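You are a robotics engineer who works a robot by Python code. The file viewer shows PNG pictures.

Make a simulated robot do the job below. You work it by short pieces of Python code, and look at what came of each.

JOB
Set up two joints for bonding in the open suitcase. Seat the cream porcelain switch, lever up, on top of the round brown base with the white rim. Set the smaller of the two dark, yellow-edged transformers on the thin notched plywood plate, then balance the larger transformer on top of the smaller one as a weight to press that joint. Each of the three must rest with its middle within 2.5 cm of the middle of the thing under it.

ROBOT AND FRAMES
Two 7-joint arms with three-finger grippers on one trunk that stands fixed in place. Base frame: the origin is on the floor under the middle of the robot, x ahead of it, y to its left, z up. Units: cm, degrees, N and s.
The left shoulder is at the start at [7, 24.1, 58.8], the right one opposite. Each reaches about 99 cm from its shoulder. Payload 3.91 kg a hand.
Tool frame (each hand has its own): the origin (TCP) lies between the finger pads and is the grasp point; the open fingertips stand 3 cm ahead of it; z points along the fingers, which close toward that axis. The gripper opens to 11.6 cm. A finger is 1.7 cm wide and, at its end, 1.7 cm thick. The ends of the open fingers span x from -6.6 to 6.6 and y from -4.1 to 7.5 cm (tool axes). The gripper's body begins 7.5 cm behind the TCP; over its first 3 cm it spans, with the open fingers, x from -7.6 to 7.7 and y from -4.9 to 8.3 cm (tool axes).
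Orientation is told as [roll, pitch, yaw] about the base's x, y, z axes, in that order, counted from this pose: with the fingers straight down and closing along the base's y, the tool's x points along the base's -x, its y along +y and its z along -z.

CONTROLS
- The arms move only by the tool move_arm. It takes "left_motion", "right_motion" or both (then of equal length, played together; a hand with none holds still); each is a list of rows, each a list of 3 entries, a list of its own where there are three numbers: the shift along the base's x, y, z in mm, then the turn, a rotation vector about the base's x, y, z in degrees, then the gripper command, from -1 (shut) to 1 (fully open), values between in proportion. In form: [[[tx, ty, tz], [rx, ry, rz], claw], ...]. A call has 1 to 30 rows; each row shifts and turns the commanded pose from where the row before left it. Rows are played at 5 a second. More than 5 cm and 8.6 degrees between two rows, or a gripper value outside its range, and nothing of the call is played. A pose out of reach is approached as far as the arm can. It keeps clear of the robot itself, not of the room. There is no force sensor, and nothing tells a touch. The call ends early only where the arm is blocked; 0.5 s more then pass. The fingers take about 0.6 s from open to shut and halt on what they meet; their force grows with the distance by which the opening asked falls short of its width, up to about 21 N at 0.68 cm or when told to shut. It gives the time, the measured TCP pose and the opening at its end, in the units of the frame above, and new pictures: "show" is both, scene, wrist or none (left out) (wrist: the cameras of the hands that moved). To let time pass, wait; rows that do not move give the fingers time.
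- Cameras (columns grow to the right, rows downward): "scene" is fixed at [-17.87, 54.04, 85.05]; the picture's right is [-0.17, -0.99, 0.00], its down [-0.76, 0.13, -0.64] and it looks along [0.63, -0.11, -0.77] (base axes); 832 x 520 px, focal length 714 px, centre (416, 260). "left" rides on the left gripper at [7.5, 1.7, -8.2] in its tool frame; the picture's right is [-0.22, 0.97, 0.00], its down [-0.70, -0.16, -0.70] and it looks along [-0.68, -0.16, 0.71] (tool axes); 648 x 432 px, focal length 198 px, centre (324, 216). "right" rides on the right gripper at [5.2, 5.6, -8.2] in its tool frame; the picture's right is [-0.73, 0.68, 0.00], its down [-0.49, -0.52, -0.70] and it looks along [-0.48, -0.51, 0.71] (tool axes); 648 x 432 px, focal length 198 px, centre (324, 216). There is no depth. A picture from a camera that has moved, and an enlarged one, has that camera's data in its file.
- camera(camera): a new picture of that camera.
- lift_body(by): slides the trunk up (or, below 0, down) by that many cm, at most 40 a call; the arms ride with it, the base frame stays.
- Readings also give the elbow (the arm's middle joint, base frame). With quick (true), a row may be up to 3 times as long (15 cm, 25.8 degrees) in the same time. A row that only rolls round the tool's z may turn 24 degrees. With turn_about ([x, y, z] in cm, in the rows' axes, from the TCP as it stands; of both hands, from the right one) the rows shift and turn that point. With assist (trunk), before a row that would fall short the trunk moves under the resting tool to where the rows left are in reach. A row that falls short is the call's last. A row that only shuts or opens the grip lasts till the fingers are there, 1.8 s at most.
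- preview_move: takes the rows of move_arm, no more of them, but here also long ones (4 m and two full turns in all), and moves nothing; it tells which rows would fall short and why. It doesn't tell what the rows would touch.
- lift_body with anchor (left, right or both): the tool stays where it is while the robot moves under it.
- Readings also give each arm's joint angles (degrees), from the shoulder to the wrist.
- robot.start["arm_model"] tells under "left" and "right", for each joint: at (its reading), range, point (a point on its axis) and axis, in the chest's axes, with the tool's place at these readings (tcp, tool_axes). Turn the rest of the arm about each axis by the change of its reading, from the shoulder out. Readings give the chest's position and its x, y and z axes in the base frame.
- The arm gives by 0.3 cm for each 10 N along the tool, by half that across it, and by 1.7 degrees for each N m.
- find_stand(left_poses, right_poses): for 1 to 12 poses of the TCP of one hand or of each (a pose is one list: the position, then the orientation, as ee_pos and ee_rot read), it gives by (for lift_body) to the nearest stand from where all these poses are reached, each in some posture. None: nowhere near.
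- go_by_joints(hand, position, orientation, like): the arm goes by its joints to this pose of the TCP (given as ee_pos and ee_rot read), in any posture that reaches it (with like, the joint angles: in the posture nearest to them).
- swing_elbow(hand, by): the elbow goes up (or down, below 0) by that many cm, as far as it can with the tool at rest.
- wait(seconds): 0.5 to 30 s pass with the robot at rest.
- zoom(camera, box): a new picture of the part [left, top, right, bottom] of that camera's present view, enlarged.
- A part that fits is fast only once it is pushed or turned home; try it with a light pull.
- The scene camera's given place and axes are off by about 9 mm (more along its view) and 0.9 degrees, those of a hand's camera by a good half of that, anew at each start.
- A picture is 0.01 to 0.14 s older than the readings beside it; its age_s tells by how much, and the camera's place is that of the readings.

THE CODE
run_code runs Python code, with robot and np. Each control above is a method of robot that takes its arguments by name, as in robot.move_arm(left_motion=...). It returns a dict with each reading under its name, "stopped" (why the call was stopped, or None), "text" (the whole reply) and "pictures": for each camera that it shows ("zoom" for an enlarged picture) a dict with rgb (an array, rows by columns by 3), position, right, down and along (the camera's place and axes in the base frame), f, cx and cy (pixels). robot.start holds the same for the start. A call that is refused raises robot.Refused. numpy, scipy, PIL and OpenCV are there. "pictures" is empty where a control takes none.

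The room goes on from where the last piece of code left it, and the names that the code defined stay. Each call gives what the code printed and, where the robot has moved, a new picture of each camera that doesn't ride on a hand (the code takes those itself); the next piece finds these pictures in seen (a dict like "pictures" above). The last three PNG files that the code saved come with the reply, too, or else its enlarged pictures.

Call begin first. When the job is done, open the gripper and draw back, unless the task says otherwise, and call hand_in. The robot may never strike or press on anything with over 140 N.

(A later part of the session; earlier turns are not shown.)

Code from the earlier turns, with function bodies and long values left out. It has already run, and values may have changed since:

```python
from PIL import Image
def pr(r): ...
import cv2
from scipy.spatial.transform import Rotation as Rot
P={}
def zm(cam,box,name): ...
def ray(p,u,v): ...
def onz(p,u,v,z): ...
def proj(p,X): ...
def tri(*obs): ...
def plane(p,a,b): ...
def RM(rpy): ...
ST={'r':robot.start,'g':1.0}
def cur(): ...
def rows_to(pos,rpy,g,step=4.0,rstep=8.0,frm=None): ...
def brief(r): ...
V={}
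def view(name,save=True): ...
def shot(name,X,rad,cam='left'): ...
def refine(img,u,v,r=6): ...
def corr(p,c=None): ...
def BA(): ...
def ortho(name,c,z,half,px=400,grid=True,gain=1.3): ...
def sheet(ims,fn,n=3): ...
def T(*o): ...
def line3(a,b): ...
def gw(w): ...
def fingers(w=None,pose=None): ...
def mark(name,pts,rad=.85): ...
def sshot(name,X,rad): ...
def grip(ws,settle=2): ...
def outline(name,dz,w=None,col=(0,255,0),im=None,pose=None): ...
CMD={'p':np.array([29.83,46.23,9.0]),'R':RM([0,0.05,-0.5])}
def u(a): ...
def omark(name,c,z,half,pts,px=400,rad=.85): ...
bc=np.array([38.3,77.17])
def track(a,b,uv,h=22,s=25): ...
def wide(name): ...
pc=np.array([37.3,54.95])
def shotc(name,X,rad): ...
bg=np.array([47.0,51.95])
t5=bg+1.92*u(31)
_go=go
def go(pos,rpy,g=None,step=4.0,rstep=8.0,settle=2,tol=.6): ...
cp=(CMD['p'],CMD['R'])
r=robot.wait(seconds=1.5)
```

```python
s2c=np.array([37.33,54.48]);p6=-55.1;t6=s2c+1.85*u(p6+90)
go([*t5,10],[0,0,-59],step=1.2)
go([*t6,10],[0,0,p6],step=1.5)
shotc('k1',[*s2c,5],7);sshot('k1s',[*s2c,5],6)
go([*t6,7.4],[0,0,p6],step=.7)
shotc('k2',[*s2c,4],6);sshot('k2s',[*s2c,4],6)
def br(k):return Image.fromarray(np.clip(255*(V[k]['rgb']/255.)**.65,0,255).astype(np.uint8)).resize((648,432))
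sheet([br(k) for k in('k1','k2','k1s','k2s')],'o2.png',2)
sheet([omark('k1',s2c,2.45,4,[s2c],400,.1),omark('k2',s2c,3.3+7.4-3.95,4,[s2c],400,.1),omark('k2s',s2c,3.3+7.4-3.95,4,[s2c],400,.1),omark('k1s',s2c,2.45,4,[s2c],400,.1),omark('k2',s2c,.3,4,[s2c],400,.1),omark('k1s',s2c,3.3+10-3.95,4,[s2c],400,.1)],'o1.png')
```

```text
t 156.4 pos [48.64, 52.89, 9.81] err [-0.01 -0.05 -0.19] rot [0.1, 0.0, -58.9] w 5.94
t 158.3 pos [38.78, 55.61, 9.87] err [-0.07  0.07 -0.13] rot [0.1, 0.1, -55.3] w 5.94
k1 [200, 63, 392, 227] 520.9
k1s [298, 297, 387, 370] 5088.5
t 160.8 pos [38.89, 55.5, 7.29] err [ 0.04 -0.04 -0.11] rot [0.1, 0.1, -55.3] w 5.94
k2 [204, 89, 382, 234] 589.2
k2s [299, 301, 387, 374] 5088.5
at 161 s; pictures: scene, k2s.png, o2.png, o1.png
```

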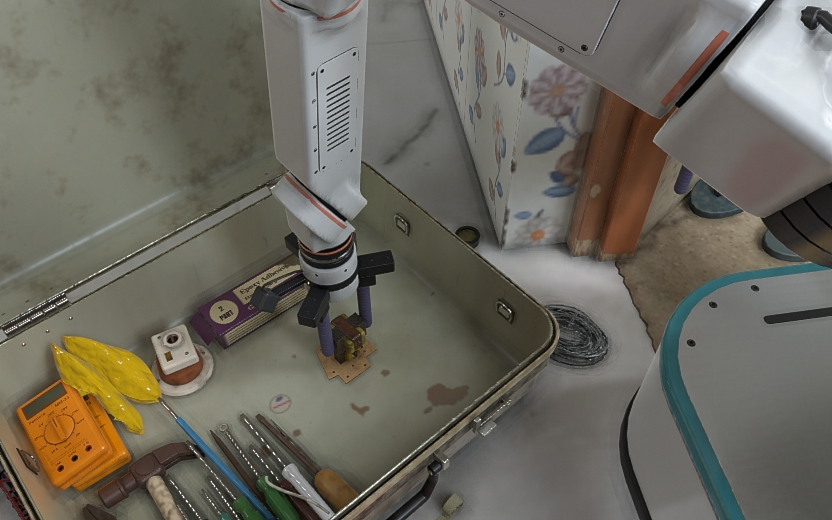

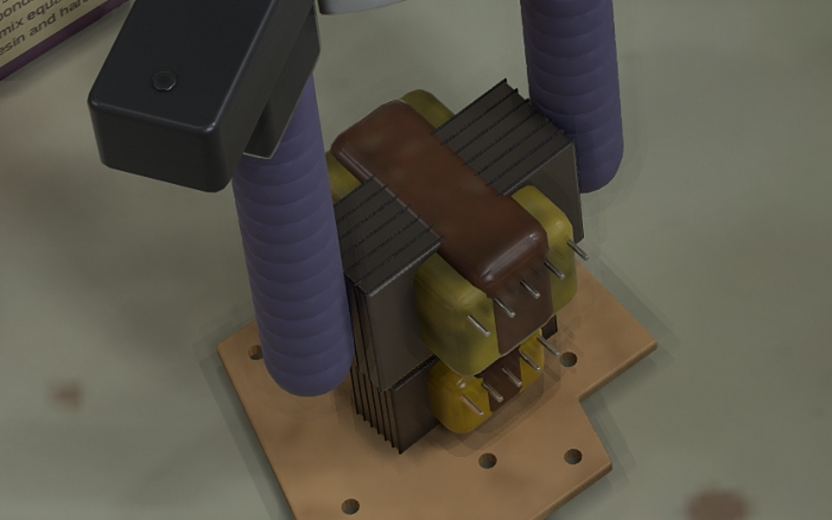

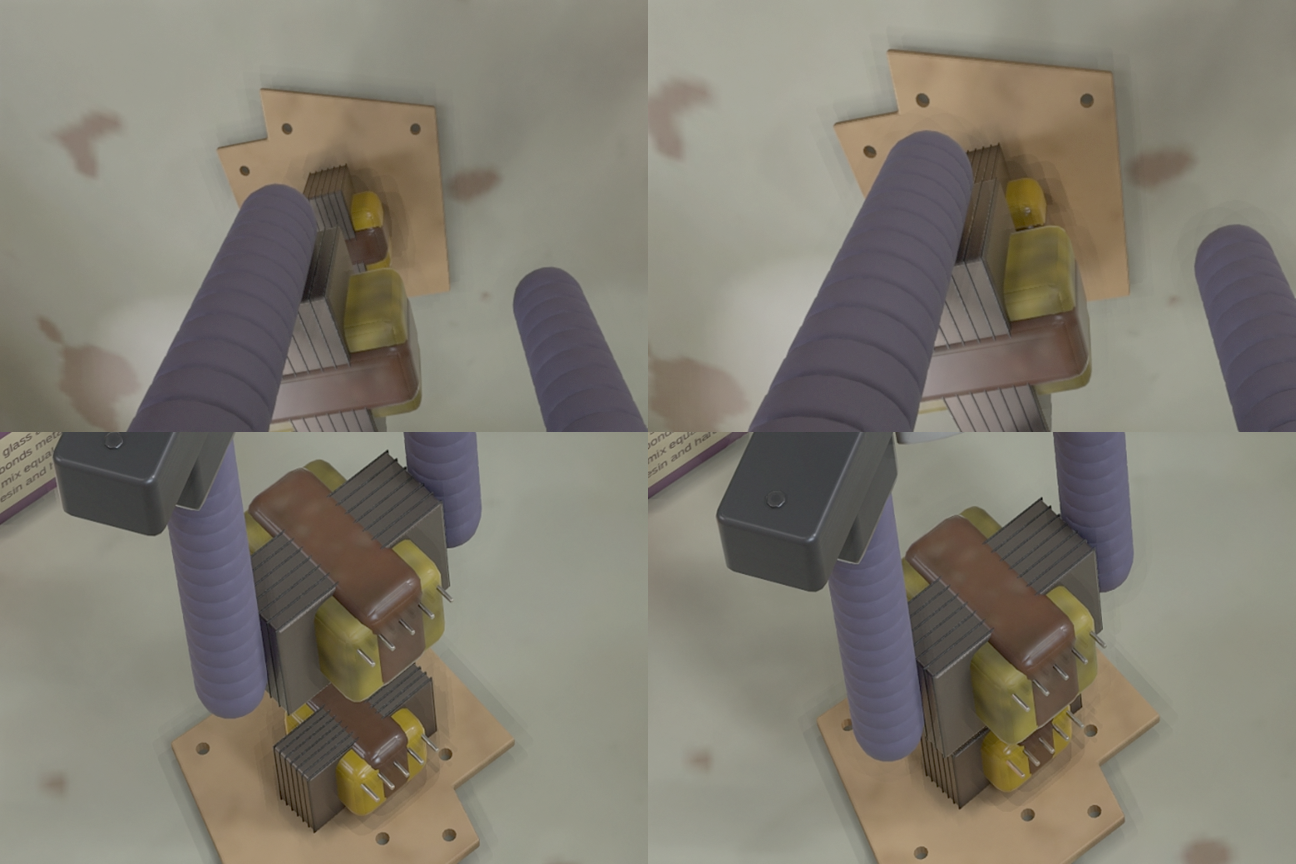

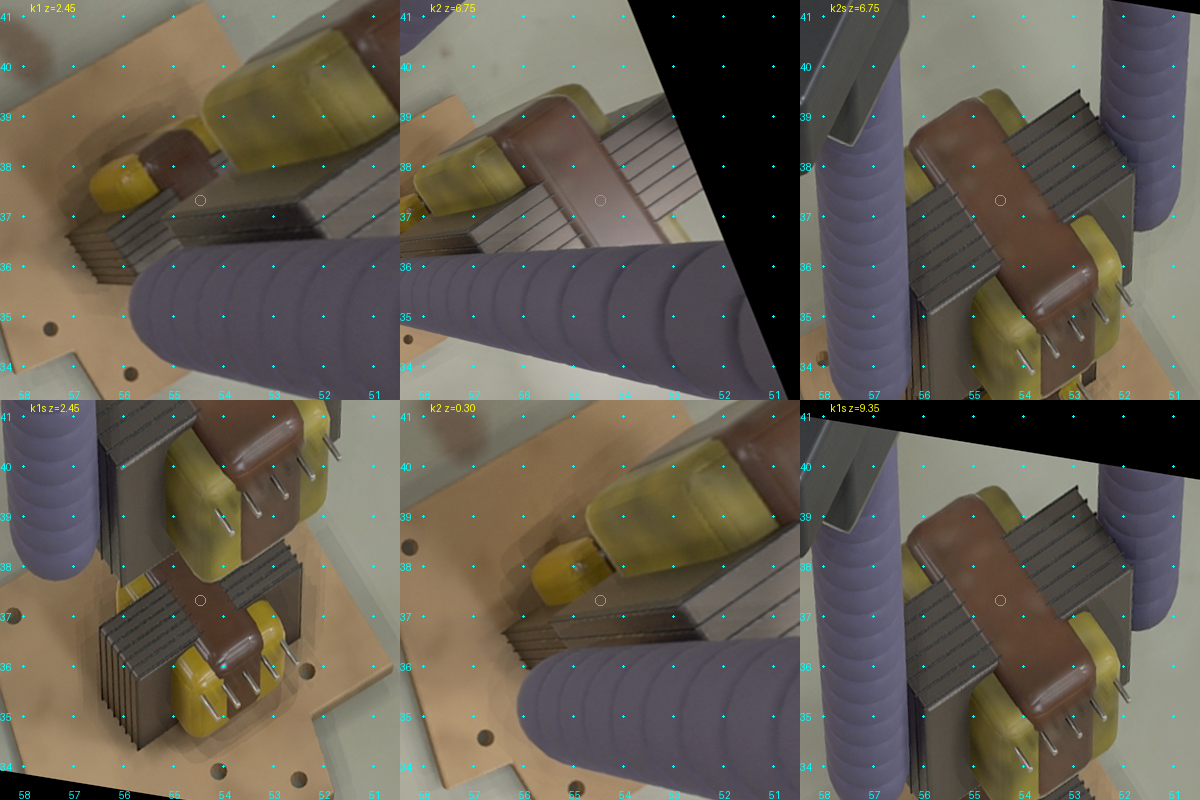

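```python
t6=t6+[.07,.07]
go([*t6,6.85],[0,0,p6],step=.3)
prev=sshot('k3s',[*s2c,4],5)['rgb']
uvb=tuple(int(v) for v in proj(corr(V['k3s']),[*(s2c-2.2*u(35)),5.7]))
for z in (6.7,6.55,6.42,6.3):
    r=go([*t6,z],[0,0,p6],step=.3)
    q=sshot('k4s',[*s2c,4],5)['rgb'];tr=track(prev,q,uvb,35,15);print(z,'moved px',tr);prev=q
    if tr[1]<=1:break
shotc('k4',[*s2c,4],6)
sheet([br(k) for k in('k3s','k4s')],'o2.png',2)
```

```text
t 164.4 pos [39.0, 55.65, 6.67] err [ 0.08  0.04 -0.18] rot [0.1, 0.0, -55.3] w 5.94
k3s [306, 307, 380, 367] 6191.0
t 165.6 pos [38.93, 55.56, 6.63] err [ 0.01 -0.05 -0.07] rot [0.1, 0.1, -55.3] w 5.94
k4s [306, 307, 380, 367] 6191.0
6.7 moved px (-1, 4, 0.97)
t 166.8 pos [38.88, 55.69, 6.46] err [-0.04  0.08 -0.09] rot [0.1, 0.1, -55.3] w 5.94
k4s [306, 307, 380, 367] 6191.0
6.55 moved px (0, 5, 0.98)
t 168.0 pos [38.91, 55.52, 6.49] err [-0.01 -0.09  0.07] rot [0.0, 0.2, -55.3] w 5.94
k4s [306, 307, 380, 367] 6191.0
6.42 moved px (4, 0, 0.98)
k4 [197, 96, 382, 241] 589.2
at 169 s; pictures: scene, k4s.png, k4.png, o2.png
```

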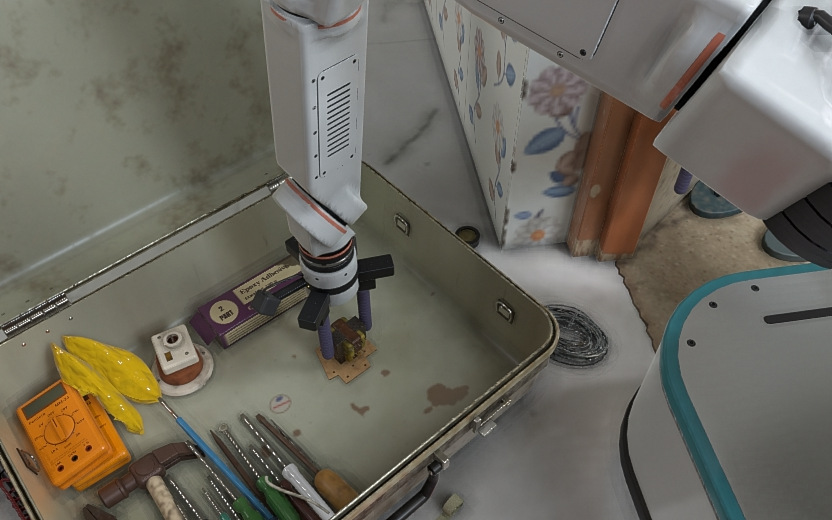

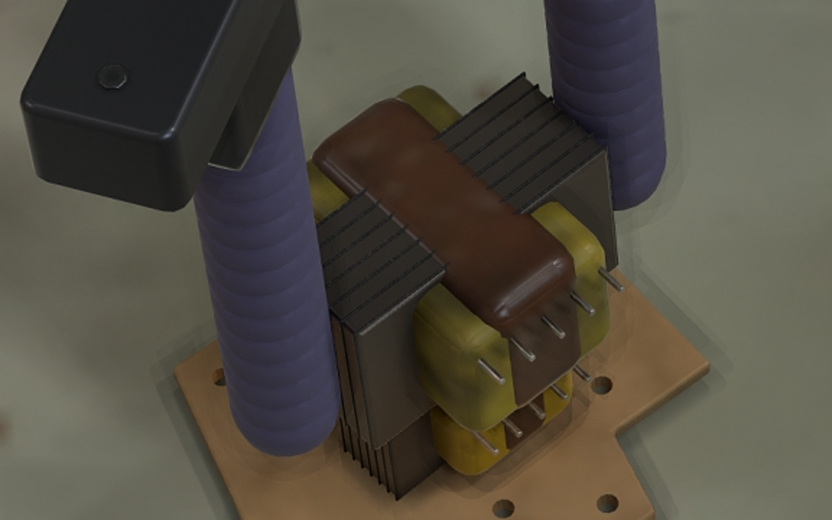

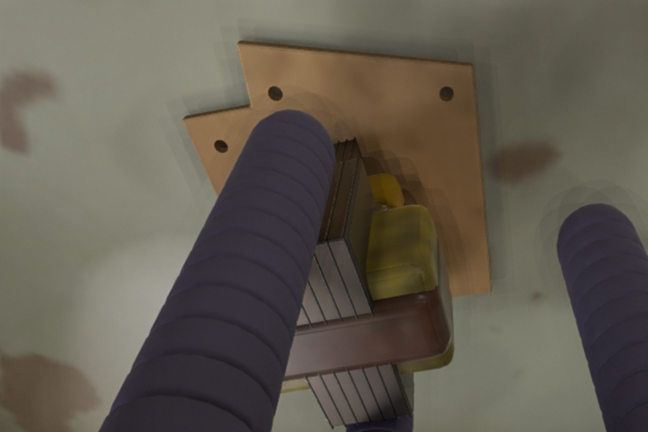

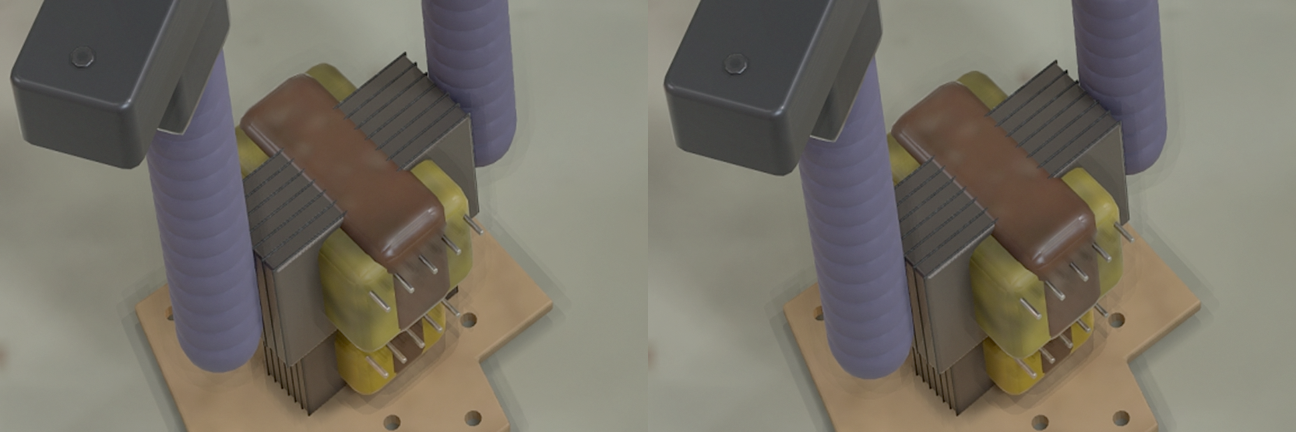

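```python
go([*t6,6.32],[0,0,p6],step=.3)
q=sshot('k5s',[*s2c,4],5)['rgb'];tr=track(prev,q,uvb,35,15);print('moved px',tr)
if tr[1]<=1:
    grip([5.7,6.1,6.6,7.4],3)
    r=robot.wait(seconds=1.5);ST['r']=r;brief(r)
    q2=sshot('k6s',[*s2c,4],5)['rgb'];print('on release',track(q,q2,uvb,35,15))
    shotc('k6',[*s2c,4],6)
    sheet([br(k) for k in('k5s','k6s')],'o2.png',2)
```

```text
t 171.4 pos [38.91, 55.5, 6.47] err [-0.01 -0.11  0.15] rot [-0.1, 0.2, -55.3] w 5.94
k5s [306, 307, 380, 367] 6191.0
moved px (1, 0, 0.98)
t 174.1 pos [38.97, 55.63, 6.26] rot [-0.2, 0.2, -55.3] w 7.42 J [114.9, 43.3, -15.9, 99.9, -10.6, -9.4, -85.7] elb [32.16, 50.13, 67.44]  
t 175.6 pos [38.97, 55.63, 6.26] rot [-0.2, 0.2, -55.3] w 7.42 J [114.9, 43.3, -15.9, 99.9, -10.6, -9.4, -85.7] elb [32.16, 50.13, 67.44]  
k6s [306, 307, 380, 367] 6191.0
on release (1, 0, 0.98)
k6 [197, 95, 385, 242] 581.2
at 176 s; pictures: scene, k6s.png, k6.png, o2.png
```

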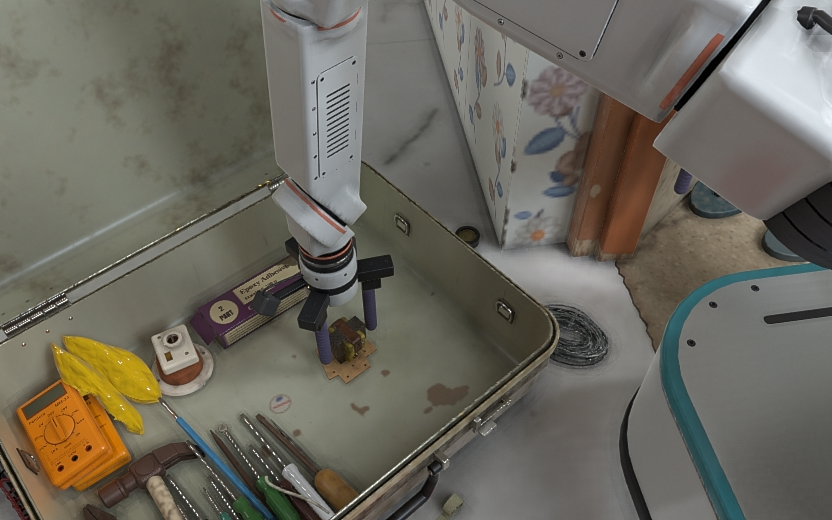

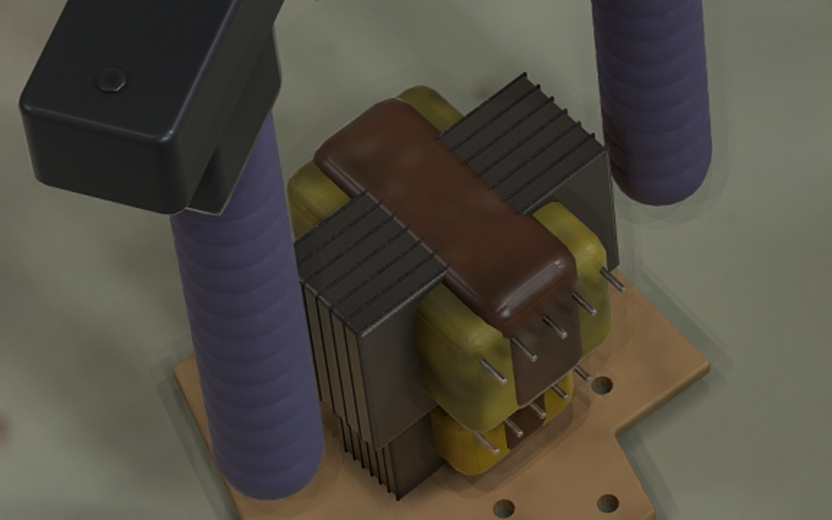

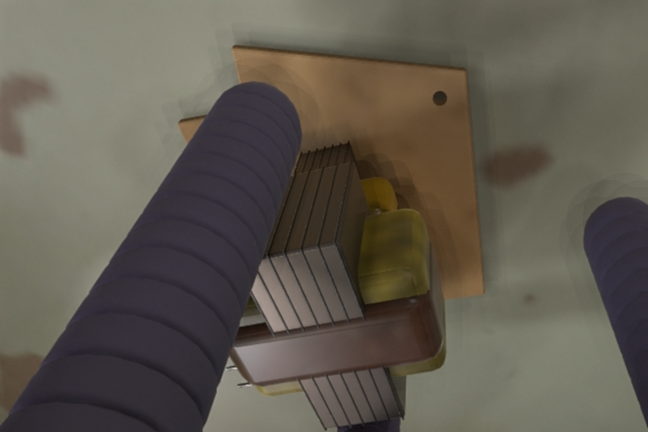

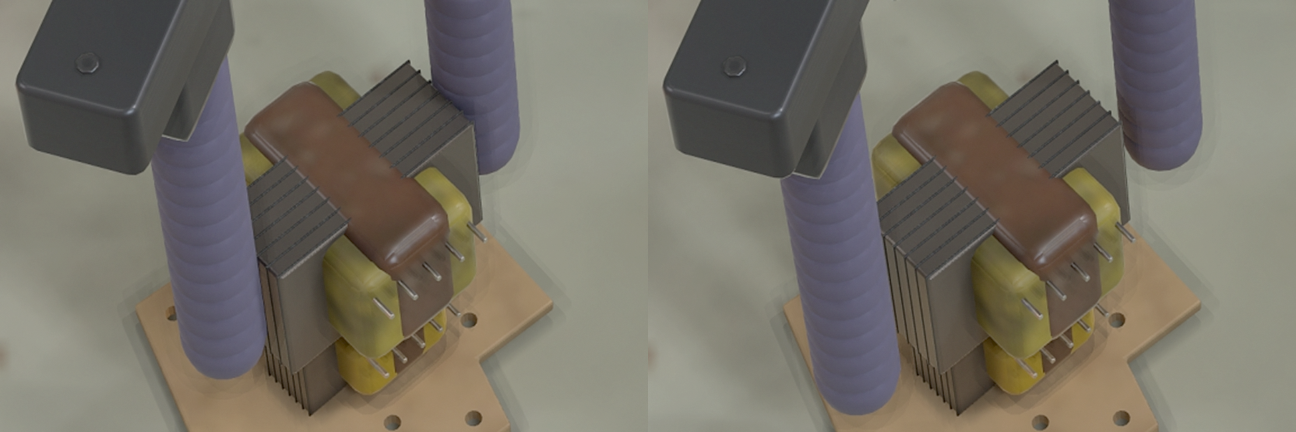

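```python
grip([8.2,9.0],2)
go([*t6,12],[0,0,p6],step=1.2)
go([*t6,17],[0,0,p6],g=1.0,step=2)
shotc('m1',[*s2c,4],7)
go([35,52,22],[0,0,0],step=3)
go([33.6,43.5,31.2],[0,0,0],step=3)
r=robot.wait(seconds=5);ST['r']=r;brief(r)
q=sshot('m2s',[*s2c,4],5);print('stack since release',track(V['k6s']['rgb'],q['rgb'],uvb,35,15))
sshot('m3s',[*bc,4.5],6)
shotc('m4',[*s2c,4],7)
sheet([br(k) for k in('m2s','m3s','m1','m4')],'o2.png',2)
sheet([omark('m1',s2c,5.8,5,[s2c,pc],400,.1),omark('m2s',s2c,5.8,5,[s2c,pc],400,.1),omark('m3s',bc,5.95,5,[bc],400,.1)],'o1.png')
f=robot.camera(camera='scene')['pictures']['scene']['rgb']
d=np.abs(cv2.GaussianBlur(f,(5,5),0).astype(int)-cv2.GaussianBlur(P['s0']['rgb'],(5,5),0).astype(int)).max(2)
Image.fromarray(np.clip(d*4,0,255).astype(np.uint8)).save('o3.png')
```

```text
t 177.0 pos [38.97, 55.61, 6.22] rot [0.1, 0.1, -55.3] w 9.02 J [114.9, 43.3, -16.0, 100.1, -10.8, -8.8, -85.8] elb [32.23, 50.14, 67.04]  
t 178.6 pos [39.0, 55.51, 11.93] err [ 0.08 -0.1  -0.07] rot [0.1, 0.1, -55.2] w 9.02
t 179.6 pos [39.01, 55.49, 16.97] err [ 0.09 -0.12 -0.03] rot [0.0, 0.1, -55.2] w 11.6
m1 [235, 50, 369, 182] 647.2
t 181.5 pos [35.04, 51.96, 21.88] err [ 0.04 -0.04 -0.12] rot [0.1, 0.3, 0.2] w 11.6
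t 183.3 pos [33.66, 43.12, 31.3] err [ 0.06 -0.38  0.1 ] rot [0.0, 0.2, 0.0] w 11.6
t 188.3 pos [33.66, 43.13, 31.3] rot [0.0, 0.2, 0.0] w 11.6 J [155.7, 10.6, -33.9, 138.4, 22.9, -19.1, -47.6] elb [24.25, 32.64, 90.55]  
m2s [306, 307, 380, 367] 6191.0
stack since release (0, 0, 0.95)
m3s [125, 316, 217, 392] 4887.6
m4 [353, 42, 444, 141] 862.9
at 188 s; pictures: scene, o2.png, o1.png, o3.png
```

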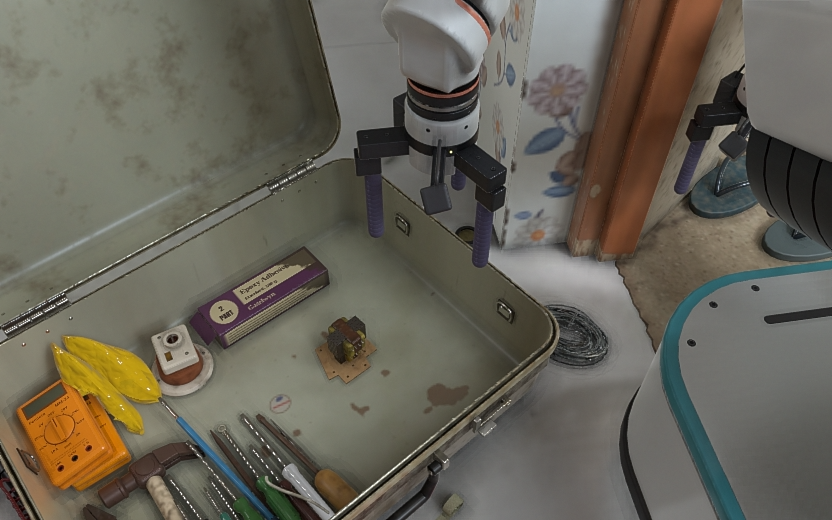

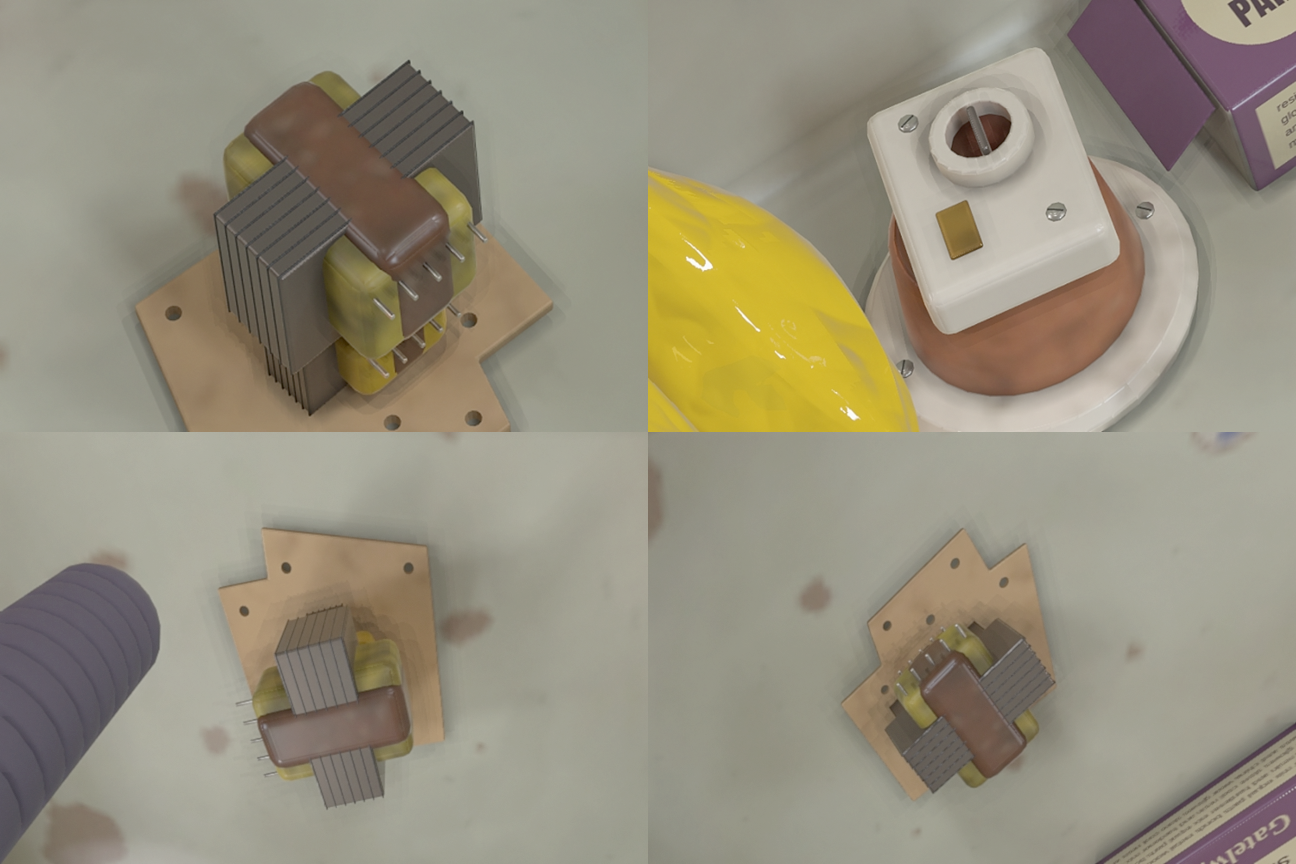

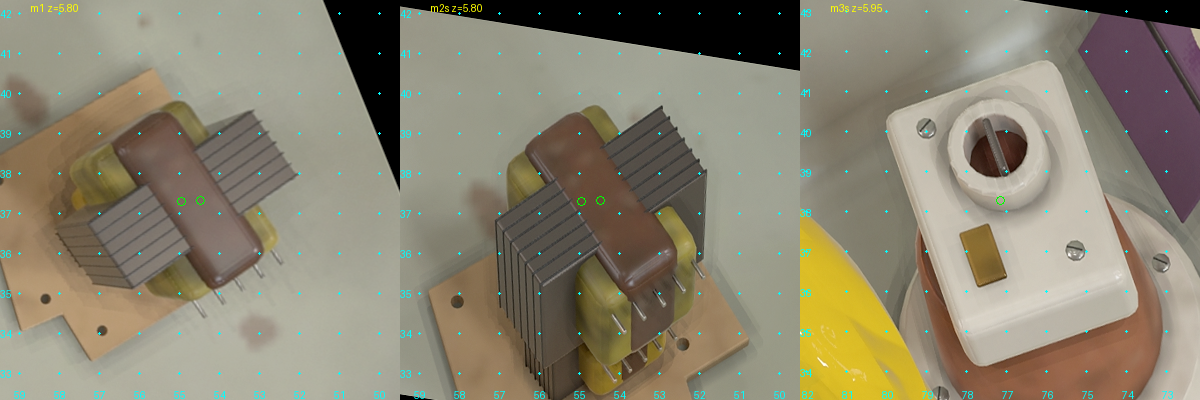

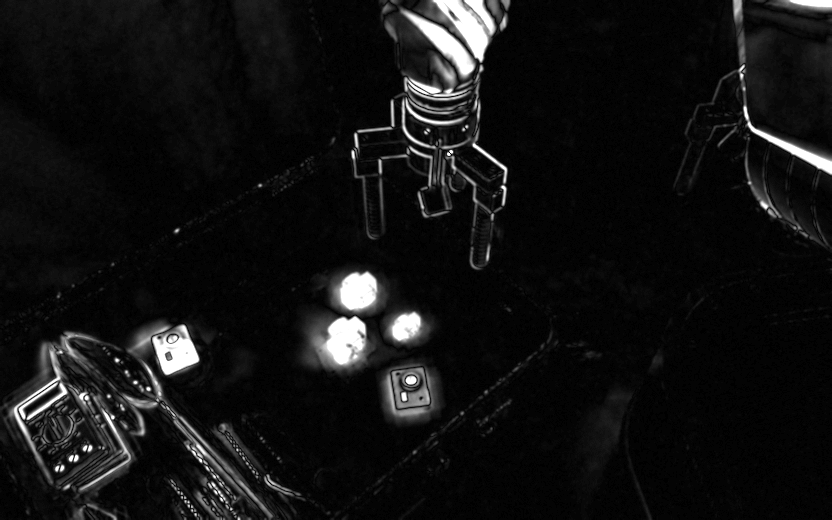

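```python
a=P['s0']['rgb'];pad=lambda im:cv2.copyMakeBorder(im,40,40,40,40,cv2.BORDER_REPLICATE)
for n,uv in {'meter':(60,425),'yellow1':(125,368),'yellow2':(95,392),'hammer':(140,480),'blue driver':(195,440),'tools':(270,480),'awl':(325,485),'box':(260,295),'base':(190,385),'latch':(490,420),'hinge':(292,175)}.items():
    t=track(pad(a),pad(f),(uv[0]+40,uv[1]+40),16,10)
    print(n,t,'cm',np.linalg.norm(onz(corr(V['s0']),uv[0]+t[0],uv[1]+t[1],2)-onz(corr(V['s0']),*uv,2)).round(2))
sheet([Image.fromarray(im[310:520,0:360]).resize((720,420),Image.LANCZOS) for im in(a,f)],'o1.png',2)
```

```text
meter (3, 0, 0.87) cm 0.38
yellow1 (1, 0, 0.74) cm 0.13
yellow2 (4, 1, 0.93) cm 0.59
hammer (0, 0, 0.99) cm 0.0
blue driver (2, 0, 0.88) cm 0.25
tools (0, 1, 0.79) cm 0.13
awl (0, 0, 1.0) cm 0.0
box (0, 0, 1.0) cm 0.0
base (0, 0, 0.97) cm 0.0
latch (0, 0, 0.95) cm 0.0
hinge (0, 0, 0.96) cm 0.0
at 188 s; pictures: o1.png
```

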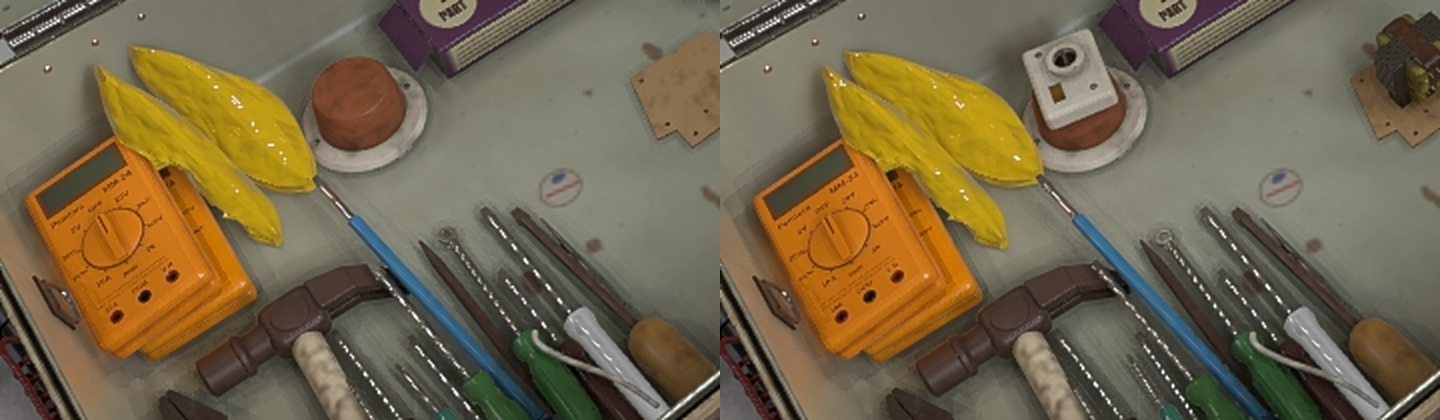

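Request:
hand_in()

```text
Handed in.
```

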